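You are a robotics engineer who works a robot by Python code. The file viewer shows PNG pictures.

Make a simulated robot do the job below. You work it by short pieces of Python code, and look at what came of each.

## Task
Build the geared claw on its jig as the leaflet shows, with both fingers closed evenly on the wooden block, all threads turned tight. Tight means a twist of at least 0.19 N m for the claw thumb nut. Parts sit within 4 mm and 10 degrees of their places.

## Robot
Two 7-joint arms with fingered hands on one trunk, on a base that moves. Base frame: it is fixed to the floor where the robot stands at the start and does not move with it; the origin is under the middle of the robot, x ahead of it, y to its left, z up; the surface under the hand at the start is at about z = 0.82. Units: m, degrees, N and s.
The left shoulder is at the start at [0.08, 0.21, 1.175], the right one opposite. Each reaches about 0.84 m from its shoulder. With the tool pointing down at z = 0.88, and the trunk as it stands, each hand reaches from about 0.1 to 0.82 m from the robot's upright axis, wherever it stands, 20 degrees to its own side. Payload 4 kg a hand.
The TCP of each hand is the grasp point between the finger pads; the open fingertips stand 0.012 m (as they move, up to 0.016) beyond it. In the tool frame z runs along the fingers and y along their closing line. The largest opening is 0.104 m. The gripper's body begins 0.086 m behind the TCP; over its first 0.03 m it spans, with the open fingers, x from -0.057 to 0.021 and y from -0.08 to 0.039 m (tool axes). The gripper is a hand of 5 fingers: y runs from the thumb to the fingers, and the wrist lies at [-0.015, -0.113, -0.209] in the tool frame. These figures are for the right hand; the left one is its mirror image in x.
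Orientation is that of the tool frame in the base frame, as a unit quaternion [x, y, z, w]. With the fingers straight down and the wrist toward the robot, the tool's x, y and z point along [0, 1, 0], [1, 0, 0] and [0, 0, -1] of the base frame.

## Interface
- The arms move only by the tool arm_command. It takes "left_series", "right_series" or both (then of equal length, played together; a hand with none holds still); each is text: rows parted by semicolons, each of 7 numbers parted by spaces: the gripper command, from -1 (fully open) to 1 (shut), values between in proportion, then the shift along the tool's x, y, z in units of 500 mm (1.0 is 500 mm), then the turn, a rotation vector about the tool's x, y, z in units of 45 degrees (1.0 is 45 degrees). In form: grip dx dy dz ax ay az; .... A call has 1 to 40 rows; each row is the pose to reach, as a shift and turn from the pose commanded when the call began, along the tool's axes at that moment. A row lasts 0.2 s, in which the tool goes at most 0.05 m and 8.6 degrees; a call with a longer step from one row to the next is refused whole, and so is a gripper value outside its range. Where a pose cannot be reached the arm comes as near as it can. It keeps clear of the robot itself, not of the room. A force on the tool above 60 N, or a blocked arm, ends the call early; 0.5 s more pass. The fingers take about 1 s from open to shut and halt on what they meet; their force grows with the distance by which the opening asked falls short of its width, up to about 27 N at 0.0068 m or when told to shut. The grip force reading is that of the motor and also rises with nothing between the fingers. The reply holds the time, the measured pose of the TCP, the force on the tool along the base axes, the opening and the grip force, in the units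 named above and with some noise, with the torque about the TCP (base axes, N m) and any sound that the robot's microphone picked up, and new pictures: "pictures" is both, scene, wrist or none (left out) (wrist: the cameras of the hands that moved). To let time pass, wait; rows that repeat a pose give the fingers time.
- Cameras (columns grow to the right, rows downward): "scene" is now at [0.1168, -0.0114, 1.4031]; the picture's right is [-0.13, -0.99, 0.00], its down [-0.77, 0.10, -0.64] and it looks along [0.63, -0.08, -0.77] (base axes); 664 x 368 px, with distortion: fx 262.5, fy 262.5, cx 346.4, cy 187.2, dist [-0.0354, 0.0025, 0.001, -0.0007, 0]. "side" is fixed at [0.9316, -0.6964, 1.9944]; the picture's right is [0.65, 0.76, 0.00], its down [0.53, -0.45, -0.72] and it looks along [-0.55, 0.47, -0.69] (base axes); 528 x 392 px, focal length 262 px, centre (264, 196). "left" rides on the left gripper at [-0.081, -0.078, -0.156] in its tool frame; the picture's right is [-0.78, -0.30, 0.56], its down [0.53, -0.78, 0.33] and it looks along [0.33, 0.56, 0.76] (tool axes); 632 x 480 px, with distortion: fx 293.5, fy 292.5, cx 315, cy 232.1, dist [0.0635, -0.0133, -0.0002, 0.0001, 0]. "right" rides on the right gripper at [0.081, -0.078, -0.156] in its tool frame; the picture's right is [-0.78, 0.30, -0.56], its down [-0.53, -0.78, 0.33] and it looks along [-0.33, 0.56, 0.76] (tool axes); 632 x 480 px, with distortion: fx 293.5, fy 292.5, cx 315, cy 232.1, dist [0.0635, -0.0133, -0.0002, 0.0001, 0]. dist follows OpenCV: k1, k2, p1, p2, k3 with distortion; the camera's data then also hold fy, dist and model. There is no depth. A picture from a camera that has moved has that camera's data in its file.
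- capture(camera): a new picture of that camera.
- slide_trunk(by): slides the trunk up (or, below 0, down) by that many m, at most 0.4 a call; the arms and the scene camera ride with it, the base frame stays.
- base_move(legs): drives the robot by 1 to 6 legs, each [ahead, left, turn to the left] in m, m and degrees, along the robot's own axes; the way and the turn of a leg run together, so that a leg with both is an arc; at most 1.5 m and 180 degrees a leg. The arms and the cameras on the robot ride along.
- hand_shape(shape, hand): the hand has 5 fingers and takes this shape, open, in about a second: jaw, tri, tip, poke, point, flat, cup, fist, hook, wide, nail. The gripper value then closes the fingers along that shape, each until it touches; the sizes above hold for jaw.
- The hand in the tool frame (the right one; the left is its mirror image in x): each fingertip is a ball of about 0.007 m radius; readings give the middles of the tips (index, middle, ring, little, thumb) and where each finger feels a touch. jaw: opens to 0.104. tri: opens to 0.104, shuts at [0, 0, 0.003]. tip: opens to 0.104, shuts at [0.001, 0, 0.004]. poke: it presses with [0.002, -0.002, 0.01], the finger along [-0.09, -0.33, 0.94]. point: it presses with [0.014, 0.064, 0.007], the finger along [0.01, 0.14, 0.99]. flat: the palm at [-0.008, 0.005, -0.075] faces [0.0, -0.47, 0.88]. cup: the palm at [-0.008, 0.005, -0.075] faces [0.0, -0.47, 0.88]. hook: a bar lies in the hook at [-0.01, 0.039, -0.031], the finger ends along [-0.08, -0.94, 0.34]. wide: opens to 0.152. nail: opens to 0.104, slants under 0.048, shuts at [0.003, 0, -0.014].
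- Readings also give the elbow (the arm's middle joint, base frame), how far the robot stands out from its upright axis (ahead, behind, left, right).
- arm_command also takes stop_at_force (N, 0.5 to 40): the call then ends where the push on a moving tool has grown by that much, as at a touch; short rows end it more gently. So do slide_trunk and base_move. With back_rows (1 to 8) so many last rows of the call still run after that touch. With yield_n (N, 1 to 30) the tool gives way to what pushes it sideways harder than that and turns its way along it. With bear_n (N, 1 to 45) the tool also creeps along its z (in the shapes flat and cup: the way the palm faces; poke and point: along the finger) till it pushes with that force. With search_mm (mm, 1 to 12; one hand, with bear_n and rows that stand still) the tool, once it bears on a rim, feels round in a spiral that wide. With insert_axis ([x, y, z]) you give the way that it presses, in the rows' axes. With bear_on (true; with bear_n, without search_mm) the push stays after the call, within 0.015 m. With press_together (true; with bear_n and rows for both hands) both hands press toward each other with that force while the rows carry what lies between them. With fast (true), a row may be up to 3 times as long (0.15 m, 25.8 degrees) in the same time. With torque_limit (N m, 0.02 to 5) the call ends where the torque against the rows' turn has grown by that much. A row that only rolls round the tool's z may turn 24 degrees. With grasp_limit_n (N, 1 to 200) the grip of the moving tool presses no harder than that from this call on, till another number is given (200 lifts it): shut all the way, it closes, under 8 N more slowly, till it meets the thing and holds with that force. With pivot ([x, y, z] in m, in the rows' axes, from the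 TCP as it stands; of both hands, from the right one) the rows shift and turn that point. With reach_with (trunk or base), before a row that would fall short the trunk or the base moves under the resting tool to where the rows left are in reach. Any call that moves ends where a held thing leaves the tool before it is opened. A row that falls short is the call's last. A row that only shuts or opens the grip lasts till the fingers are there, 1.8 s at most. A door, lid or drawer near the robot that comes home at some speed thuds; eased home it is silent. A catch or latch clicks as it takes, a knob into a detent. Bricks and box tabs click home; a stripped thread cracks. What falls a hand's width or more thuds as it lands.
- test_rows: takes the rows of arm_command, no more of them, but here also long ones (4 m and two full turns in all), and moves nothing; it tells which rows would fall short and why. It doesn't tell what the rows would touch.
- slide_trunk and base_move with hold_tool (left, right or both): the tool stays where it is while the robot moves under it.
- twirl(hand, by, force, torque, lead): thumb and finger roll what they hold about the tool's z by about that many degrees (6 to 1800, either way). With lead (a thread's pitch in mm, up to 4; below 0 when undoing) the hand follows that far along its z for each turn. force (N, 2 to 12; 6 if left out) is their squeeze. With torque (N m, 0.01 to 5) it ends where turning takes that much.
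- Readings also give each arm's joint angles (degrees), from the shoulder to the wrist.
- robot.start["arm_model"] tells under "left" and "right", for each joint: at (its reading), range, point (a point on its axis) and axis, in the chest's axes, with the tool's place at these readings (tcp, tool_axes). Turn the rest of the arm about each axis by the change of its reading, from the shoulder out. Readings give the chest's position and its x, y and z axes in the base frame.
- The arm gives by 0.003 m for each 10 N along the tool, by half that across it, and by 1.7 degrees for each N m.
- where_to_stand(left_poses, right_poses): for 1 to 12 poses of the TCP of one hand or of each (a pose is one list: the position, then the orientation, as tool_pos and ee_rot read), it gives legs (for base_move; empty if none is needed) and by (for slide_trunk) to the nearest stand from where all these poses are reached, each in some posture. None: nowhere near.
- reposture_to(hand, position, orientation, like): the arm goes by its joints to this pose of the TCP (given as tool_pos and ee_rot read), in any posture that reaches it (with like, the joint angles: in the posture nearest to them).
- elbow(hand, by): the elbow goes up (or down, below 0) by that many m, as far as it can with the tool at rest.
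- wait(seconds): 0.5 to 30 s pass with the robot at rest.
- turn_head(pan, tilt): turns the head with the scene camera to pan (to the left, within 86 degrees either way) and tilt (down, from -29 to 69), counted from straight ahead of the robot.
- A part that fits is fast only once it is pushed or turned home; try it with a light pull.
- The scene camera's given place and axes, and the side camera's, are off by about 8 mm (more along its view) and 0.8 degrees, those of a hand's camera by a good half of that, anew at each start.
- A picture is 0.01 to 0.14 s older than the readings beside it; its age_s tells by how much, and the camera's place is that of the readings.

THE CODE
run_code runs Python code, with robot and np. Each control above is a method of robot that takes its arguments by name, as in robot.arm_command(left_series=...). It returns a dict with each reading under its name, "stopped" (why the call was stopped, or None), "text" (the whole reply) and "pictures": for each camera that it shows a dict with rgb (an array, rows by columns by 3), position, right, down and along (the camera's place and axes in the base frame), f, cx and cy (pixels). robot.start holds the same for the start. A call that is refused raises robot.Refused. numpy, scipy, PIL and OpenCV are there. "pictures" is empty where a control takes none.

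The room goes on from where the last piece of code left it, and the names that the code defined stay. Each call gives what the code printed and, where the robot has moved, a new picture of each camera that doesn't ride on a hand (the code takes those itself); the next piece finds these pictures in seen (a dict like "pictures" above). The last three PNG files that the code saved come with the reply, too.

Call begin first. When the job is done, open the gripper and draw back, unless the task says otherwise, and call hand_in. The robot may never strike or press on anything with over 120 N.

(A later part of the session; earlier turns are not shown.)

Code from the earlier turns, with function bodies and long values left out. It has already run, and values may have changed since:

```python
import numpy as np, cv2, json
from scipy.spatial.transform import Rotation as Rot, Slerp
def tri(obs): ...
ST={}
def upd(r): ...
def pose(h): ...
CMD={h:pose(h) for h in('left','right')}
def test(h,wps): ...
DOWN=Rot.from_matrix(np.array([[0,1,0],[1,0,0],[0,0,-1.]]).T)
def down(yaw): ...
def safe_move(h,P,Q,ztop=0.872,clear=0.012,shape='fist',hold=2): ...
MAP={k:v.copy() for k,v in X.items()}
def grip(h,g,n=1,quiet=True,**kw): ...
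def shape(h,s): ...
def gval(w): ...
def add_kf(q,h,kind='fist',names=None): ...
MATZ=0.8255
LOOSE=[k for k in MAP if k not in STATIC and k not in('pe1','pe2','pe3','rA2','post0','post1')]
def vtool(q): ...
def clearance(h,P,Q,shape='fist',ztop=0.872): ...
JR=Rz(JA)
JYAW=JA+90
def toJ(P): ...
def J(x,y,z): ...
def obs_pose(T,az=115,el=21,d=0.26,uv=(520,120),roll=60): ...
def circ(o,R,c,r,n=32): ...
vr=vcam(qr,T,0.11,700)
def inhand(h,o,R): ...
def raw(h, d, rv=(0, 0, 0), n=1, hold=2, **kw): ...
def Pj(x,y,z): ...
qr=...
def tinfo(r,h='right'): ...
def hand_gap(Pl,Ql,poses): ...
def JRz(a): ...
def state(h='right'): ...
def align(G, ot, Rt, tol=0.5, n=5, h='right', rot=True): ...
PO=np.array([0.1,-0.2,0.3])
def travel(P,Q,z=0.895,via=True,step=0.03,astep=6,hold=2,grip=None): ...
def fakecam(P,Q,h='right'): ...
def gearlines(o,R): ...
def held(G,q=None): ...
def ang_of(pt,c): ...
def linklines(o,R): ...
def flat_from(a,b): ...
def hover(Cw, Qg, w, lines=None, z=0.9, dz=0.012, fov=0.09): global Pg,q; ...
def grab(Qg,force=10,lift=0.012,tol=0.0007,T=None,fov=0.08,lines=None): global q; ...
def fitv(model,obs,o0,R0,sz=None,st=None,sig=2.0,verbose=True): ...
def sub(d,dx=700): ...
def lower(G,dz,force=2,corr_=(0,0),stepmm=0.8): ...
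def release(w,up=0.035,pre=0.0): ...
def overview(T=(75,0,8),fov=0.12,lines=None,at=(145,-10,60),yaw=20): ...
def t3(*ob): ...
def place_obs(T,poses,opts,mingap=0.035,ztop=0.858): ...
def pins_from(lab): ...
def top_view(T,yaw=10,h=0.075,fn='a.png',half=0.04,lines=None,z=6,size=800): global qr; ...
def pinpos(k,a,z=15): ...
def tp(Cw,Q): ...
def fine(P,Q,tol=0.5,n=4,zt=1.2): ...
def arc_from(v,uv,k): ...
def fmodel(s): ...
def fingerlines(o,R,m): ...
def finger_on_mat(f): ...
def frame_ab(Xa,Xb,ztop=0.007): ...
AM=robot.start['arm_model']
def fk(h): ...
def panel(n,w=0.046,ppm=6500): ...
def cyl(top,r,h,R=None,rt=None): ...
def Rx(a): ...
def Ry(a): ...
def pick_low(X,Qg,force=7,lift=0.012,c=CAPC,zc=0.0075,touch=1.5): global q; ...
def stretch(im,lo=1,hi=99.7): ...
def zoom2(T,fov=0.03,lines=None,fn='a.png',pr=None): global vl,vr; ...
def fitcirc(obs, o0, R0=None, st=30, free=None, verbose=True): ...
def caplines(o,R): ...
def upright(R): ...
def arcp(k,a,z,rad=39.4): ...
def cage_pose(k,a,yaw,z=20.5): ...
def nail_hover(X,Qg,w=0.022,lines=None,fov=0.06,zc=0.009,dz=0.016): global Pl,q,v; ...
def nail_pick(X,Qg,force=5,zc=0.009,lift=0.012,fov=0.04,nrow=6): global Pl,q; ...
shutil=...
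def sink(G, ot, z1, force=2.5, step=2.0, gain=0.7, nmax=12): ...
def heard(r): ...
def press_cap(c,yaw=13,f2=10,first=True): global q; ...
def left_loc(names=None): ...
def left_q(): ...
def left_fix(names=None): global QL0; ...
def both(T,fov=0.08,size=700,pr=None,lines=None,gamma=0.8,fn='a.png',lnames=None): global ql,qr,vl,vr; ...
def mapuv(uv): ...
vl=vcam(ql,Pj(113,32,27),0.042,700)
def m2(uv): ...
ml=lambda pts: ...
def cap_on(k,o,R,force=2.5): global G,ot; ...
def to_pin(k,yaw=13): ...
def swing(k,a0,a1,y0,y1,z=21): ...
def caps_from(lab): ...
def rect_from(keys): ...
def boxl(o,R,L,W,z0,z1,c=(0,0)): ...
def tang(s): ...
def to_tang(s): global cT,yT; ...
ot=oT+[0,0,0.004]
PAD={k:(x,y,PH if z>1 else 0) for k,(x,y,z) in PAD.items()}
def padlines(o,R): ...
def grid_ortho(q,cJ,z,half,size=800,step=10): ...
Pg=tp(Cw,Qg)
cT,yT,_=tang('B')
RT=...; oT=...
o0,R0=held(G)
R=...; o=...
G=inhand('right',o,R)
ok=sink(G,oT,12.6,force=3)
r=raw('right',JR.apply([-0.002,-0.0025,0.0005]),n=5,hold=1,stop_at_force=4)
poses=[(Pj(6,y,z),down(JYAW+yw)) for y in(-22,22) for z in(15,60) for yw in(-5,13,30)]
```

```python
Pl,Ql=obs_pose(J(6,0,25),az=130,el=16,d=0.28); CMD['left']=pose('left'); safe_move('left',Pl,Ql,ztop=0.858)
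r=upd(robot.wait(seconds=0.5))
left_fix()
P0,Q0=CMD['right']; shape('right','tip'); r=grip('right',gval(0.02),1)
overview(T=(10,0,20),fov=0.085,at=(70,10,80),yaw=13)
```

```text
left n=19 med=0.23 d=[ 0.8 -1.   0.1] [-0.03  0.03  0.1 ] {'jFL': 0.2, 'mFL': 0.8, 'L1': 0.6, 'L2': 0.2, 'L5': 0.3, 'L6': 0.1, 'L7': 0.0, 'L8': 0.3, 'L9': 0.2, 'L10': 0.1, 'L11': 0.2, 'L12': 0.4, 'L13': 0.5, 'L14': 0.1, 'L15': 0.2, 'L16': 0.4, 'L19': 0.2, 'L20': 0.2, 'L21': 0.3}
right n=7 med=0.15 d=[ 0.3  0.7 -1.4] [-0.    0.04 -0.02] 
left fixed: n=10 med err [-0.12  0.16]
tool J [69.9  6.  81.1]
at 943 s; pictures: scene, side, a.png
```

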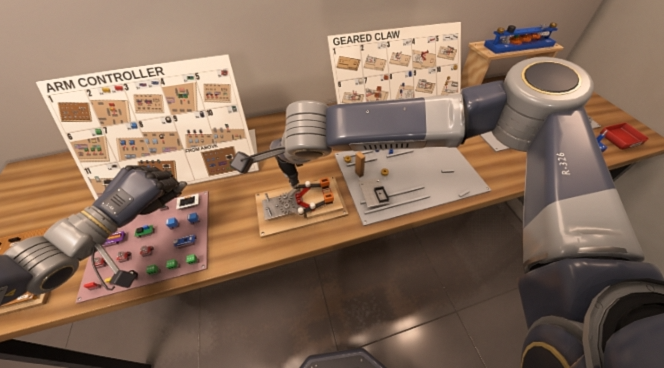

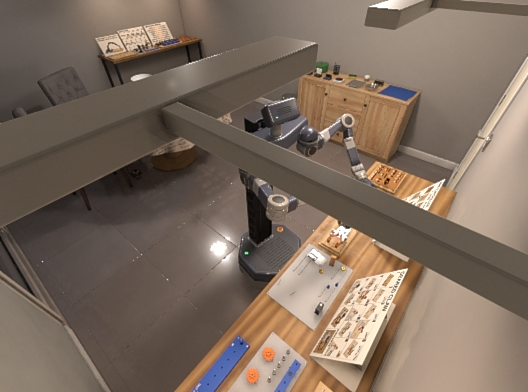

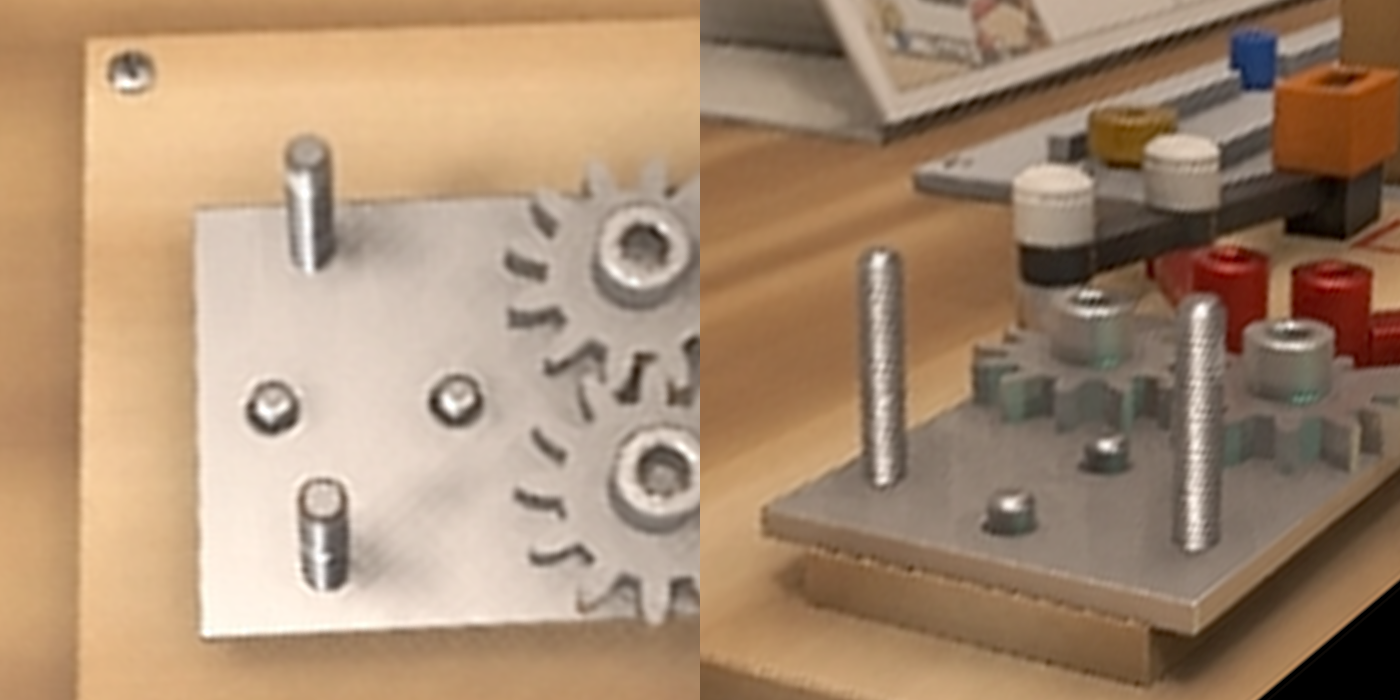

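```python
POST={}
for k,(a,b) in {'A':((307,154),(880,252)),'B':((323,497),(1200,299))}.items():
    X_,e=tri([(vr,a),(vl,np.array(b)-[700,0])]); POST[k]=X_; print(k,toJ(X_)-PO,e)
add_kf(qr,'right','open')
print(MAP['sp1'],toJ(MAP['sp1']),MAP['sp2'],toJ(MAP['sp2']))
LOOSE.remove('sp1')
X=MAP['sp1']; Qg=down(10); Cw=np.r_[X[:2],MATZ+0.011]
def splines(top,R=None): return cyl(top,6,15.3,R)+[circ(np.array(top),R or Rot.identity(),(0,0,0),3.3)]
print(test('right',[(tp(Cw,Qg),Qg)])[:50])
hover(Cw,Qg,0.022,splines(X),z=0.925,dz=0.018,fov=0.08)
```

```text
A [ 5.4445 21.7237 30.1094] [array([-0.3, -0.5]), array([0.5, 0.2])]
B [  6.1052 -21.7681  30.3093] [array([0.2, 0.4]), array([-0.4, -0.1])]
[ 0.6813 -0.0425  0.8407] [340.2515 128.9076  -0.9727] [ 0.6624 -0.0798  0.8408] [373.9061 103.9753  -0.8741]
every row is in reach
right fingertips at the last
right n=10 med=0.15 d=[ 0.9 -1.6 -0.1] [ 0.02 -0.01 -0.02] 
  servo [-0.8 -0.2  0.2] [-0.14 -0.06 -0.  ] n=11 med=0.24 d=[ 0.3 -1.   0.4] [ 0.03 -0.02  0.03]
  servo [-0.  -0.6  0.6] [-0.14 -0.09  0.  ] n=11 med=0.20 d=[-0.4  0.4 -0.3] [0.02 0.   0.05]
open 21.1 gf 0.0 tips [[0.2, 17.3, 4.5], [-8.5, -4.5, -47.0], [0.4, -19.0, 2.3]] touch []
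at 950 s; pictures: scene, side, a.png
```

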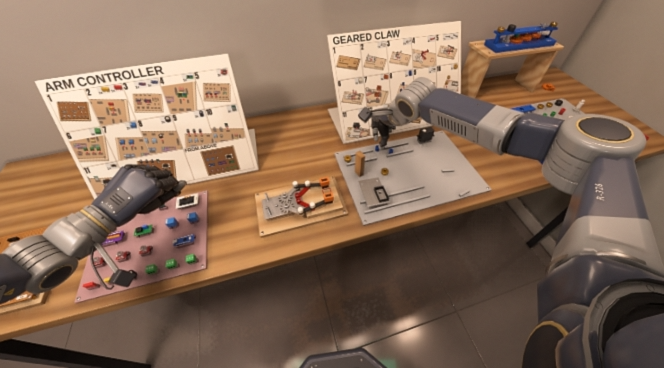

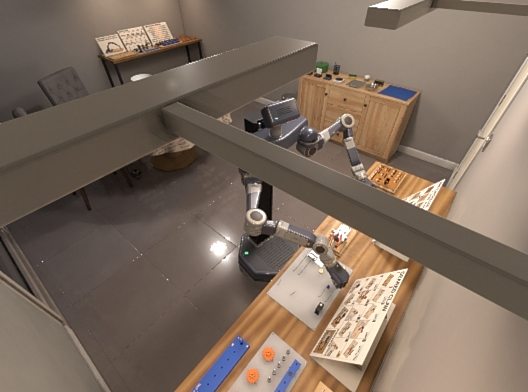

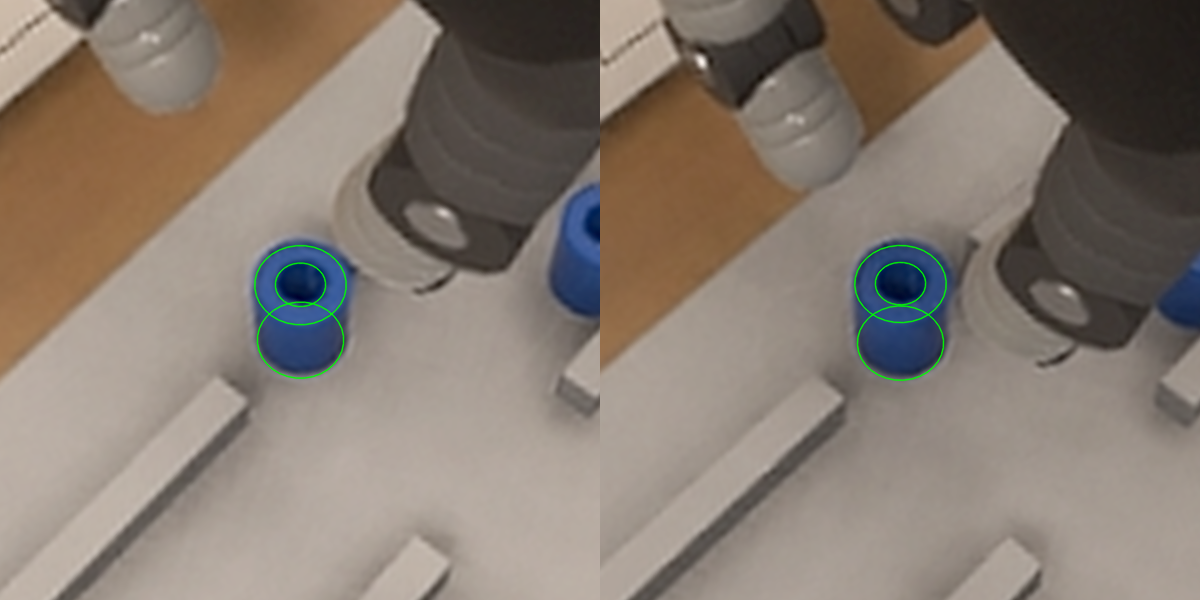

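```python
grab(Qg,6,lift=0.016,fov=0.05); shutil.copy('a.png','b.png')
Gs0=(Qg.inv().apply(np.r_[X[:2],MATZ]-Pg),DOWN.inv())
def to_post(k,G0,z=45,yaw=13,fov=0.05,zc=43):
    Q=down(JYAW+yaw); P=np.r_[POST[k][:2],Pj(0,0,z)[2]]+JR.apply([0.002,0.003,0])-Q.apply(G0[0])
    r=travel(P,Q,z=0.925); print(tinfo(r))
    both(POST[k],0.05); CMD['right']=vtool(qr); zoom2(np.r_[POST[k][:2],Pj(0,0,zc)[2]],fov)
to_post('A',Gs0)
```

```text
off [ 0.  -1.1 -0.9] []
open 10.3 gf 3.1 tips [[1.2, 12.7, 4.1], [-9.3, -3.0, -53.4], [-0.2, -12.4, 3.1]] touch ['right_touch: [[0.0023, 0.0073, 0.0039], -, -, -, [0.0015, -0.0054, 0.0021]]']
open 9.3 gf 3.2 tips [[1.2, 12.7, 4.1], [-9.3, -3.0, -53.4], [-0.3, -10.9, 3.5]] touch ['right_touch: [[0.0025, 0.0073, 0.0036], -, -, -, [0.0025, -0.0062, 0.0032]]'] [-0.14, -0.13, 0.12]
open 9.3 gf 3.1 tips [[1.2, 12.7, 4.1], [-8.1, -3.2, -53.0], [-0.3, -10.9, 3.5]] touch ['right_touch: [[0.0019, 0.0087, 0.0037], -, -, -, [0.0031, -0.0051, 0.0032]]']
right n=4 med=0.25 d=[ 0.3 -0.  -0.9] [0. 0. 0.] 
left fixed: n=10 med err [ 0.16 -0.11]
tool J [ 6.3 27.  61. ]
at 961 s; pictures: scene, side, b.png, a.png
```

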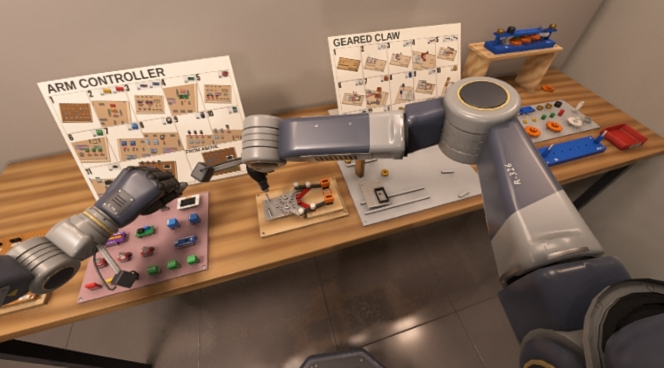

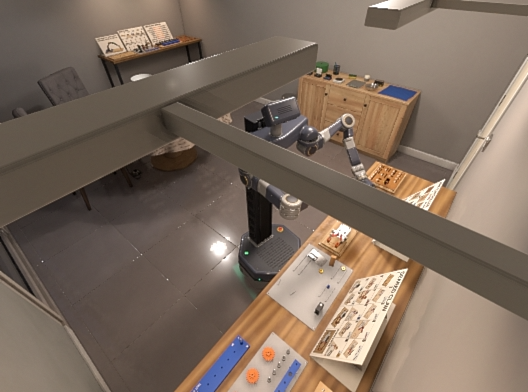

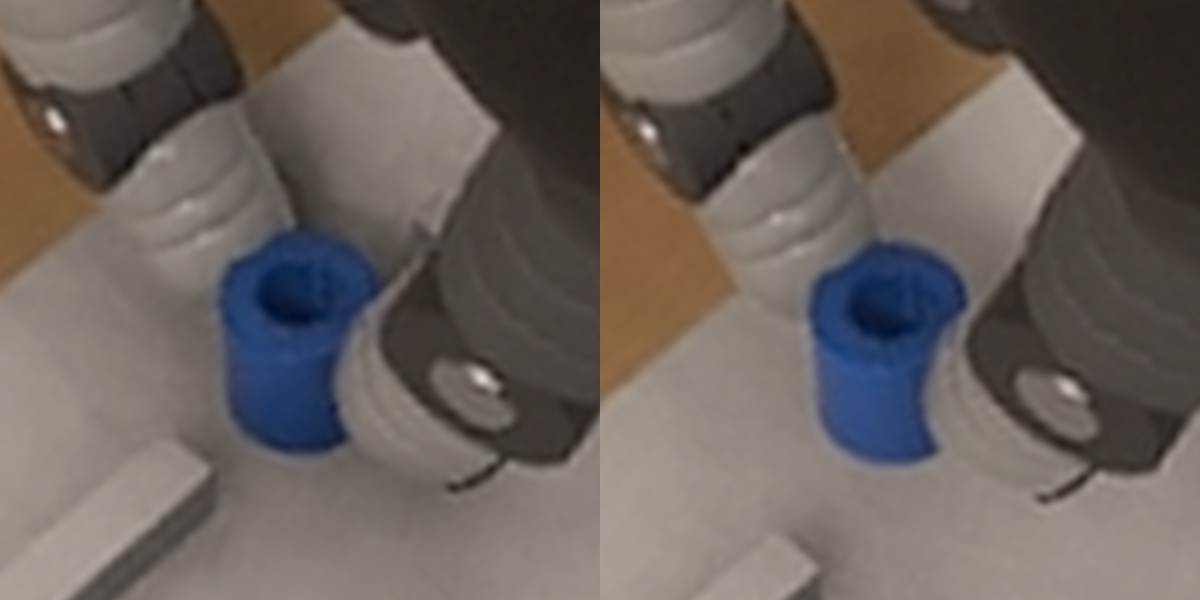

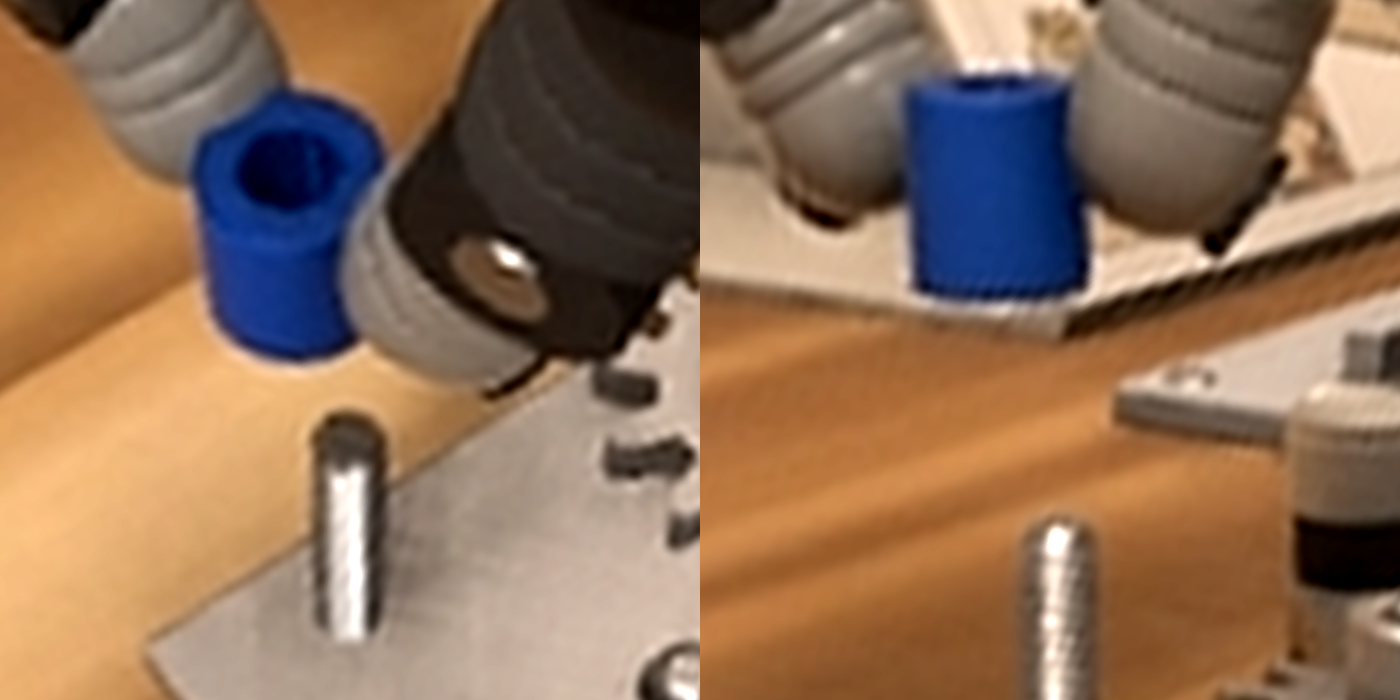

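```python
STOP_,SHOLE,SBOT=(6.3,14.7),(3.4,14.7),(6.3,0)
def sl(o,R): return [circ(o,R,(0,0,h_),r_) for r_,h_ in (STOP_,SHOLE,SBOT)]
o,R=fitcirc([(vr,STOP_,[(192,170),(295,88),(350,105),(385,155),(290,250),(230,235)]),(vr,SHOLE,[(240,168),(290,128),(340,168),(290,210)]),(vr,SBOT,[(210,305),(240,345),(295,361),(350,345)]),
  (vl,STOP_,[(203,88),(290,72),(370,85),(290,102)]),(vl,SBOT,[(213,285),(250,297),(300,299),(350,295),(390,282)])],held(Gs0)[0])
X_,e=tri([(vr,(348,435)),(vl,(360,523))]); print(toJ(X_)-PO,e); POSTA_now=X_
zoom2(np.r_[POST['A'][:2],Pj(0,0,43)[2]],0.05,sl(o,R)+[circ(X_,JR,(0,0,-1),2.6)],fn='b.png')
def put_on_post(pt,o,R,z1,zs=33,force=2.5,fov=0.06,lines=sl,step=2.0):
    global G,ot
    G=inhand('right',o,R); ot=pt.copy(); ot[2]=Pj(0,0,zs)[2]
    Rt=upright(R)
    if np.degrees((Rt*R.inv()).magnitude())<1.5: Rt=R
    q,e=align(G,ot+[0,0,0.002],Rt,tol=1.0,n=2)
    q,e=align(G,ot,Rt,tol=0.6,n=5,rot=False)
    ok=False
    if np.hypot(*e[:2])<1.0:
        ok=sink(G,ot,max(z1,25),force=force,step=step)
        if ok and z1<25: ok=sink(G,ot,z1,force=force,step=4)
    else: print('NOT LOWERED')
    both(ot,0.03); CMD['right']=vtool(qr); zoom2(held(G)[0]+[0,0,0.007],fov,lines(*held(G)))
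    return ok
ok=put_on_post(X_,o,R,0.3)
```

```text
P [ 4.1 25.7 47.6] axis lean X,Y [-2.   1.1] sd [0.3 0.2 0.2] [1. 1.] res [3, 3, 2, 1, 2, 3, -1, -2, -1, -1, 4, 1, -3, -5, -2, -6, 2, 6, -4, -6, -4, -2, 8]
[ 5.6948 21.59   30.3053] [array([5.7, 2.9]), array([-6.5, -1.6])]
  align [-1.6  4.1 12.6] [-1.1 -2.   0. ] 4
  align [ 2.1 -0.8 -0.6] [-0.3 -0.4 -0.1] 4
  align [ 0.9  0.2 -0.3] [-0.3 -0.5  0. ] 4
  align [0.9 0.2 1.7] [-0.2 -0.5  0. ] 4
  align [-0.3  0.4  0.9] [-0.3 -0.5  0.1] 4
  sink [-0.3  0.4] 33.9 [-0.2 -0.4 -0.9] []
  sink [-0.5 -0.1] 32.8 [-0.1  0.6  0.6] []
  sink [-0.9 -0.5] 29.4 [-1.4 -0.3  0. ] []
  sink [ 1.6 -0.5] 28.0 [-0.6  0.3 -0.3] []
  sink [ 0.2 -0.3] 26.0 [ 0.1 -0.1  0.3] []
  sink [0.3 0.3] 23.6 done
  sink [0.3 0.3] 23.6 [ 0.4  0.7 -1.1] []
  sink [-0.1 -0.7] 20.6 [ 0.8 -0.7  0.1] []
  sink [-0.6  0. ] 16.2 [ 0.6 -1.3  0.3] []
  sink [-0.3  1.1] 12.4 [ 0.3 -0.2  0. ] []
  sink [-0.3  0.5] 8.2 [-0.1  1.2 -0.6] []
  sink [ 0.2 -1. ] 5.0 [ 0.3 -0.8 -0.1] []
  sink [0.  0.4] 0.7 done
right n=5 med=0.29 d=[ 0.5  0.4 -0.2] [ 0.02 -0.01 -0.06] 
left fixed: n=5 med err [0.13 0.12]
tool J [ 8.4 23.1 13.8]
at 982 s; pictures: scene, side, b.png, a.png
```

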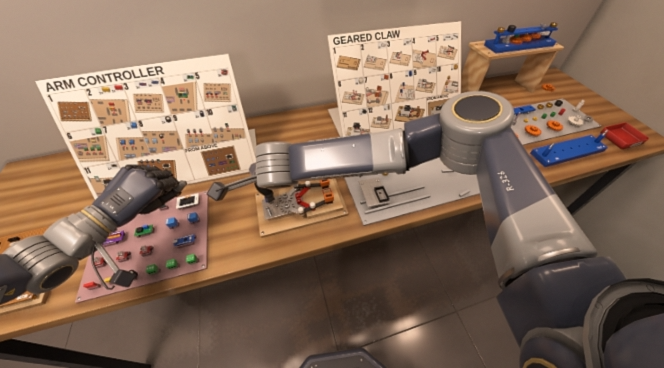

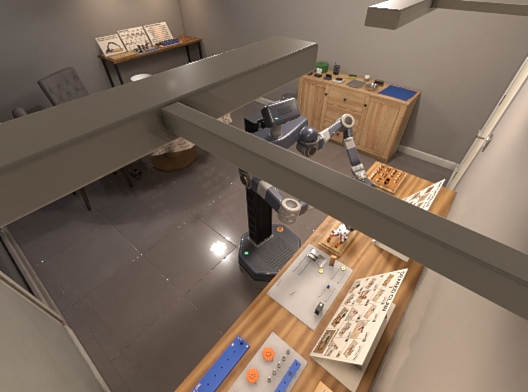

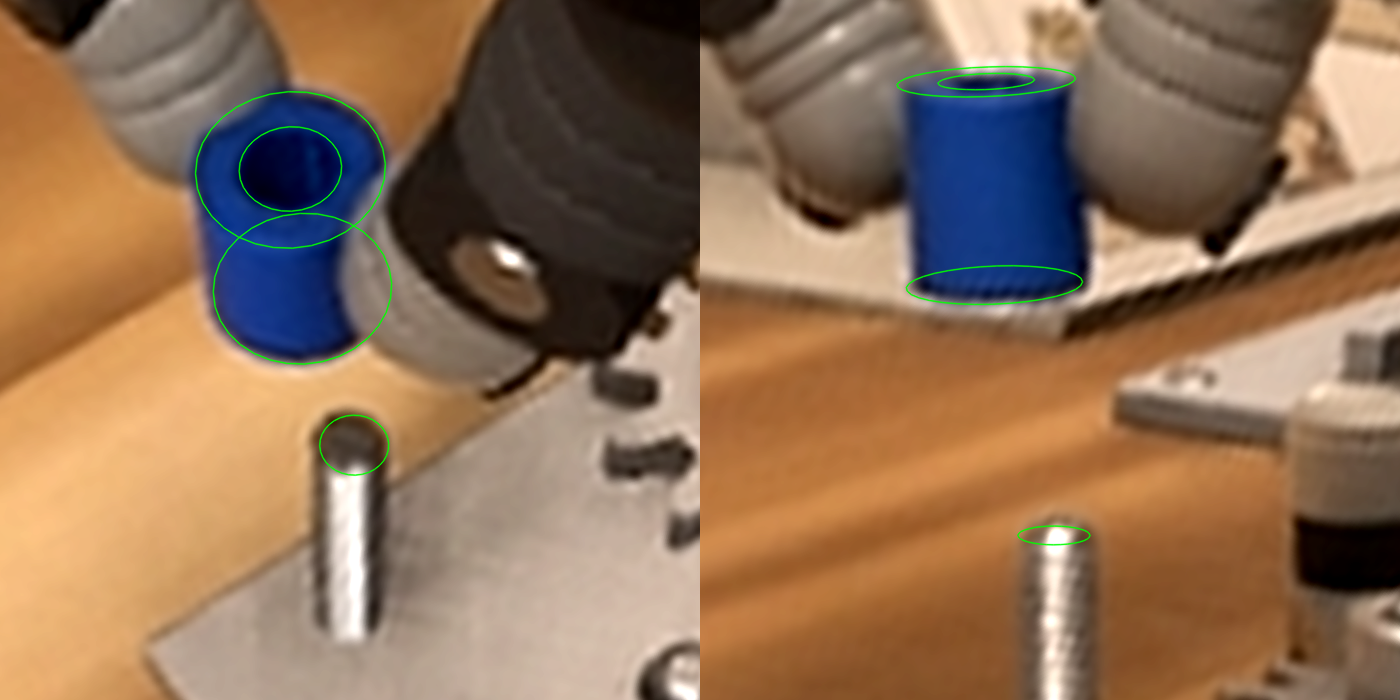

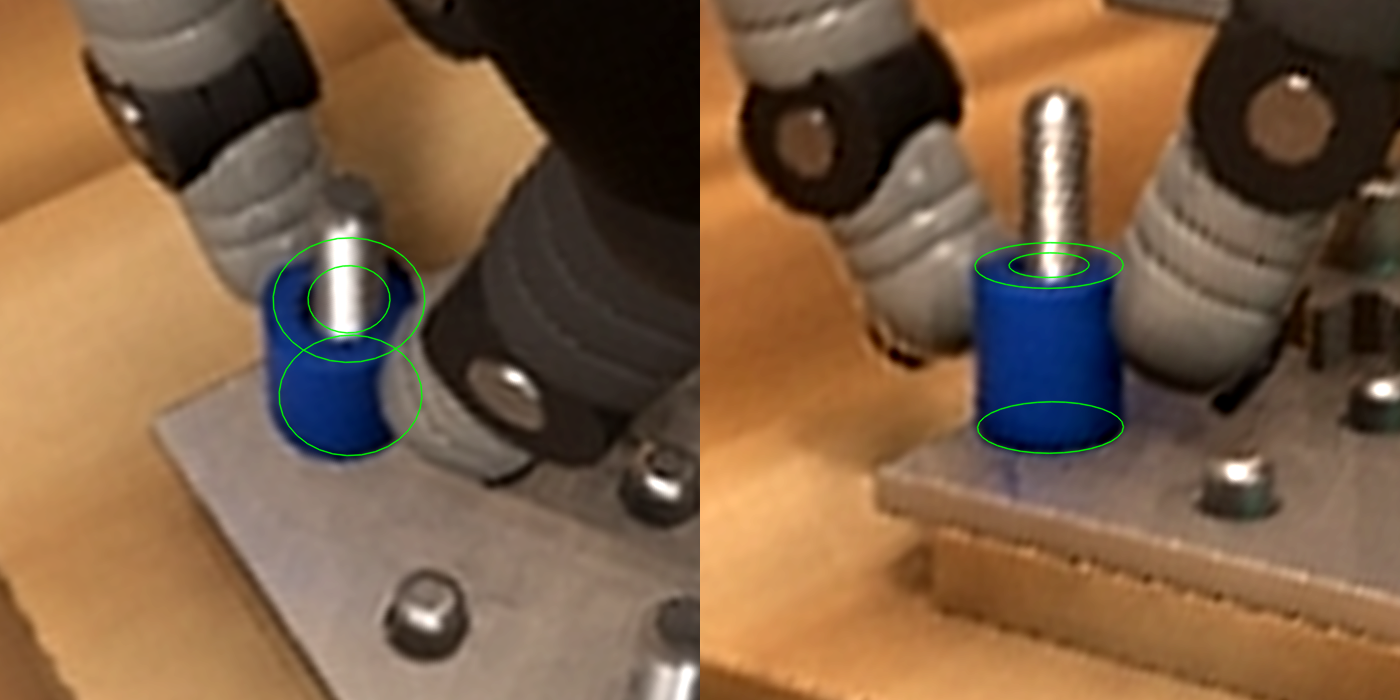

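```python
r=raw('right',np.array([0,0,-0.002]),n=4,hold=0,stop_at_force=2); print(r['stopped'] and 'stop',heard(r))
release(0.021,up=0.05)
LOOSE.remove('sp2')
X=MAP['sp2']; Qg=down(-80.3); Cw=np.r_[X[:2],MATZ+0.0122]
print(test('right',[(tp(Cw,Qg)+[0,0,0.06],Qg),(tp(Cw,Qg),Qg)])[:50])
travel(np.r_[0.62,-0.07,0.925],down(-30),z=0.925)
hover(Cw,Qg,0.022,splines(X),z=0.90,dz=0.018,fov=0.08)
```

```text
stop []
open 20.8 gf 0.1 tips [[-0.5, 18.0, 4.2], [-9.7, -4.0, -47.5], [0.2, -18.6, 2.6]] touch [] [0.02, -0.15, 0.43]
every row is in reach
right fingertips at the last
right n=17 med=0.26 d=[-0.2 -1.3 -0. ] [-0.01 -0.01 -0.05] 
  servo [-0.5  0.3  1. ] [-0.24  0.1  -0.18] n=15 med=0.23 d=[-0.2 -1.6  0.5] [0.03 0.02 0.01]
  servo [-0.8 -0.6 -0.5] [-0.21  0.14 -0.16] n=16 med=0.20 d=[-0.1 -1.7 -0.7] [ 0.01 -0.01 -0.09]
open 20.8 gf 0.1 tips [[-0.5, 18.0, 4.2], [-8.4, -2.8, -46.9], [0.2, -18.6, 2.6]] touch []
at 996 s; pictures: scene, side, a.png
```

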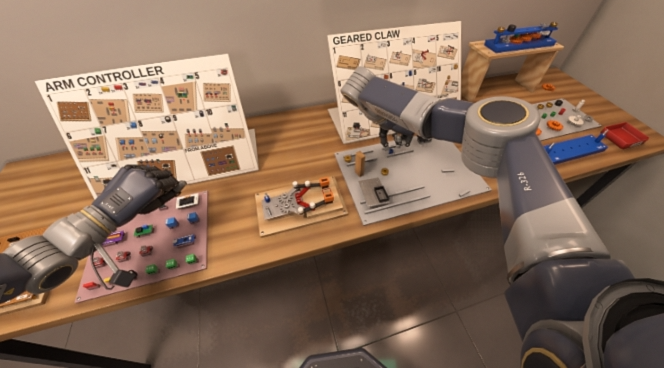

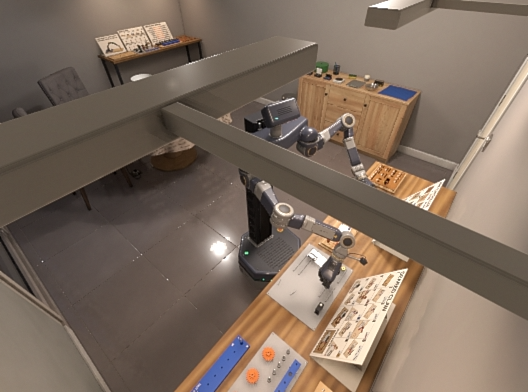

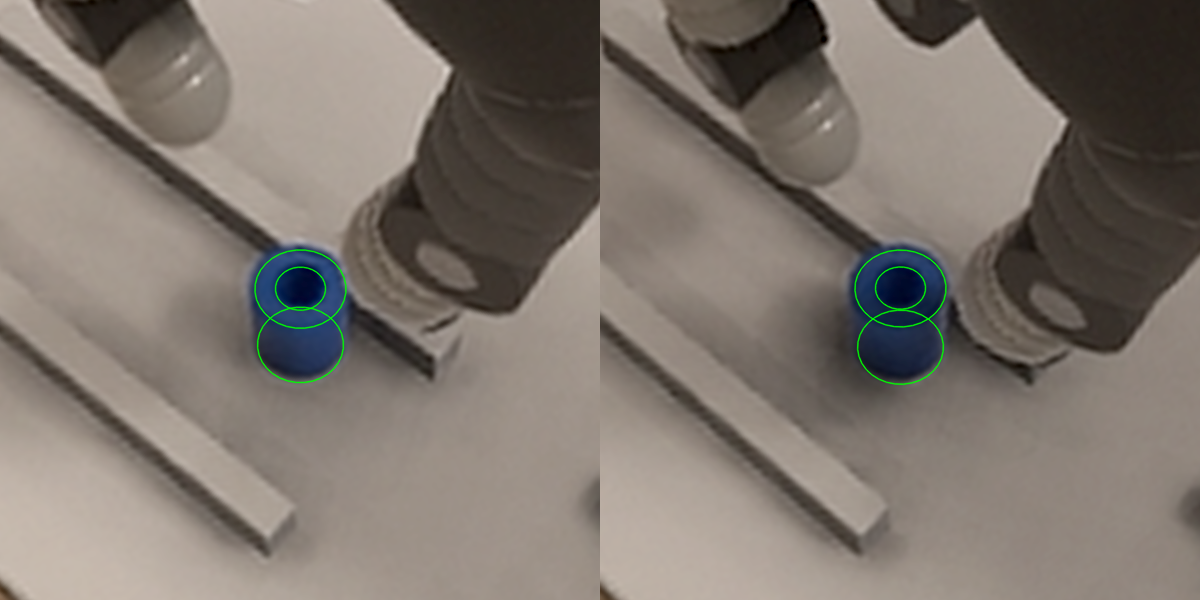

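```python
Pg=Pg+[0,0,-0.0012]+Qg.apply([0.0006,0,0])
grab(Qg,6,lift=0.016,fov=0.05); shutil.copy('a.png','b.png')
Gs0=(Qg.inv().apply(np.r_[X[:2],MATZ]-Pg),DOWN.inv())
if ST['right_opening']>0.006:
    travel(np.r_[0.62,-0.07,0.925],down(-30),z=0.925)
    to_post('B',Gs0)
```

```text
off [ 0.6  0.3 -0.7] []
open 9.3 gf 2.8 tips [[0.6, 10.2, 3.6], [-7.4, -2.9, -55.0], [0.1, -11.7, 2.3]] touch ['right_touch: [[0.0, 0.0065, 0.0042], -, -, -, [0.0008, -0.0061, 0.0031]]']
open 7.7 gf 3.0 tips [[0.6, 10.2, 3.6], [-8.1, -2.9, -53.9], [0.6, -13.2, 3.2]] touch ['right_touch: [[-0.0001, 0.0059, 0.0039], -, -, -, [0.0009, -0.0055, 0.0032]]'] [-0.14, -0.19, -0.37]
open 9.1 gf 2.7 tips [[0.8, 9.9, 3.8], [-7.4, -3.6, -53.6], [0.6, -13.2, 3.2]] touch ['right_touch: [[-0.0006, 0.0053, 0.004], -, -, -, [0.0013, -0.0066, 0.0029]]']
right n=5 med=0.23 d=[ 0.5  0.2 -1.2] [0.   0.01 0.02] 
left fixed: n=5 med err [0.16 0.14]
tool J [  3.5 -16.6  56.6]
at 1010 s; pictures: scene, side, b.png, a.png
```

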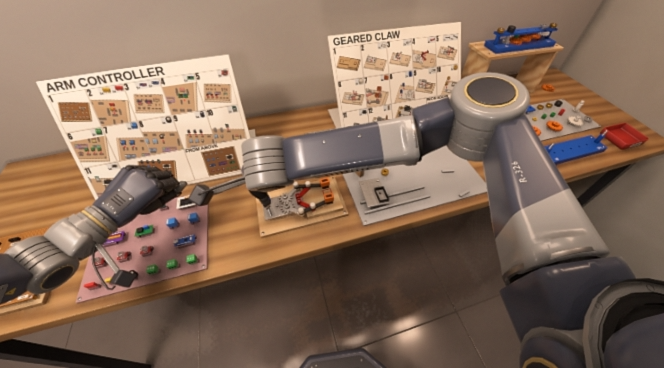

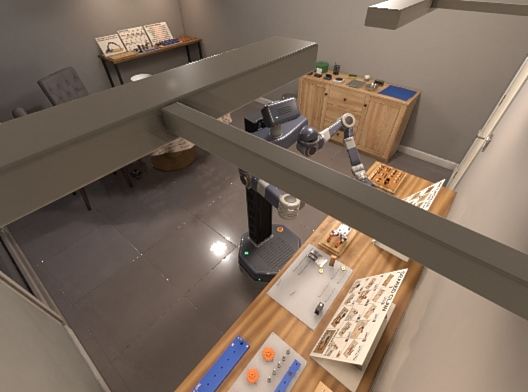

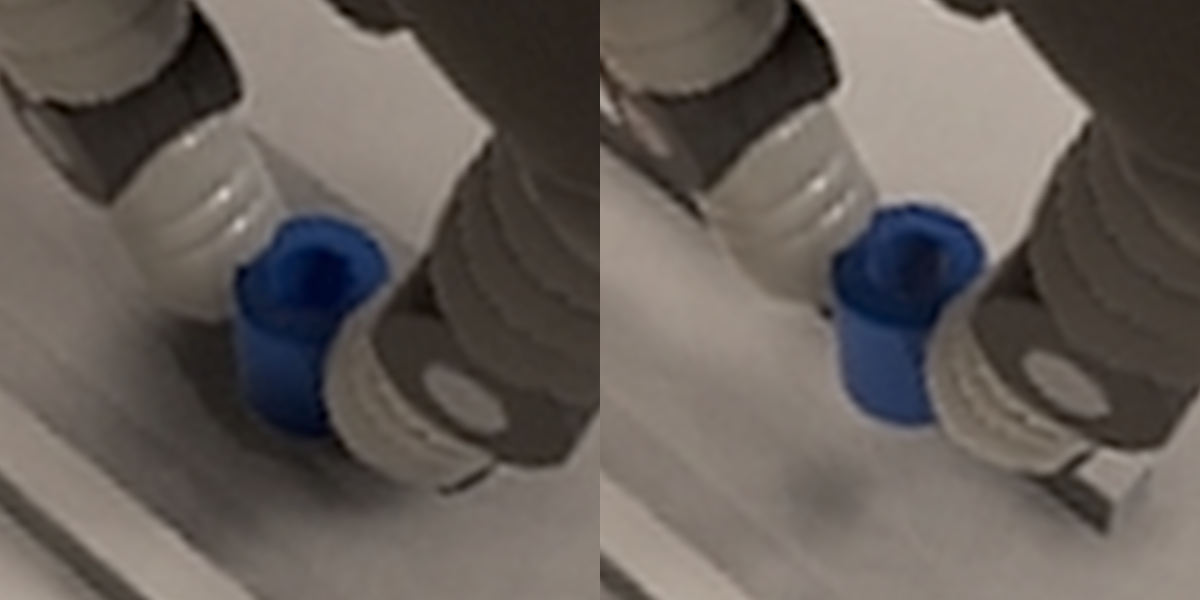

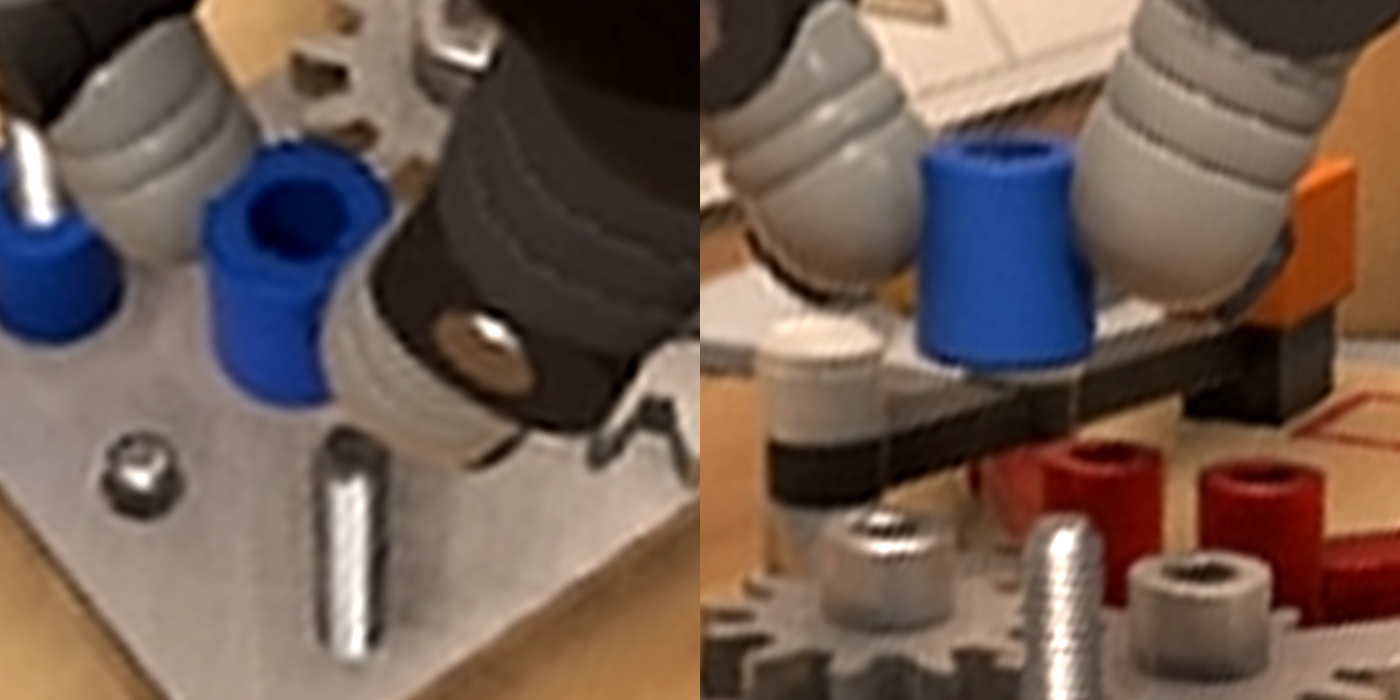

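```python
o,R=fitcirc([(vr,STOP_,[(202,215),(300,137),(360,158),(393,205),(290,295),(235,278)]),(vr,SHOLE,[(248,215),(298,177),(347,217),(298,257)]),(vr,SBOT,[(213,355),(245,394),(290,408),(325,403)]),
  (vl,STOP_,[(220,155),(305,133),(372,145),(305,172)]),(vl,SBOT,[(216,350),(255,366),(305,370),(360,365),(395,346)])],held(Gs0)[0])
X_,e=tri([(vr,(351,450)),(vl,(361,521))]); print(toJ(X_)-PO,e)
zoom2(np.r_[POST['B'][:2],Pj(0,0,43)[2]],0.05,sl(o,R)+[circ(X_,JR,(0,0,-1),2.6)],fn='b.png')
ok=put_on_post(X_,o,R,0.3)
if ok:
    r=raw('right',np.array([0,0,-0.002]),n=4,hold=0,stop_at_force=2); print(r['stopped'] and 'stop',heard(r))
```

```text
P [  4.1 -18.8  43. ] axis lean X,Y [-0.5  0.5] sd [0.2 0.2 0.2] [0.9 1. ] res [2, 4, 1, 3, 1, 2, -1, -2, -1, -1, 5, 1, -1, -4, -2, -1, -7, 8, -3, -4, -2, -1, 7]
[  5.637  -22.7311  30.5934] [array([1.5, 1.2]), array([-1.9, -0.6])]
  align [-1.5  4.   8. ] [-0. -0. -0.] 5
  align [2.  1.  0.6] [ 0.1 -0.1 -0.1] 6
  align [ 0.7 -0.6  0. ] [ 0.1 -0.1 -0.1] 6
  align [ 0.7 -0.6  2. ] [ 0.1 -0.1 -0.1] 6
  align [0.1 0.6 1.6] [ 0.1 -0.  -0.1] 6
  align [ 0.6 -1.3  0.4] [ 0.1 -0.  -0.1] 6
  align [-0.2 -0.  -0.4] [ 0.  -0.1 -0.1] 6
  sink [-0.2 -0. ] 32.6 [-0.1  0.2 -0.8] []
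  sink [ 0.3 -1.6] 31.1 [-0.2 -0.9 -0.3] []
  sink [0.2 0.9] 29.6 [ 0.2 -0.4  0. ] []
  sink [-0.4 -0.4] 27.4 [-0.1  0.5  1.2] []
  sink [-0.4 -0.4] 24.2 done
  sink [-0.4 -0.4] 24.2 [-0.1 -2.3  0.5] []
  sink [0.3 1.8] 20.4 [-0.  -0.6 -0.3] []
  sink [1.1 0.2] 16.8 [0.8 0.4 0. ] []
  sink [-1.2  0.2] 12.5 [ 0.8 -1.4 -0.3] []
  sink [0.1 0.1] 8.6 [ 0.2  0.2 -0.4] []
  sink [-0.1  0.3] 4.4 [0.1 0.3 0.4] []
  sink [0.5 0. ] -0.1 done
right n=5 med=0.39 d=[ 0.7  0.5 -2.2] [ 0.02 -0.    0.05] 
left fixed: n=2 med err [-0.03  0.41]
tool J [  5.5 -20.5  13.5]
None []
at 1033 s; pictures: scene, side, b.png, a.png
```

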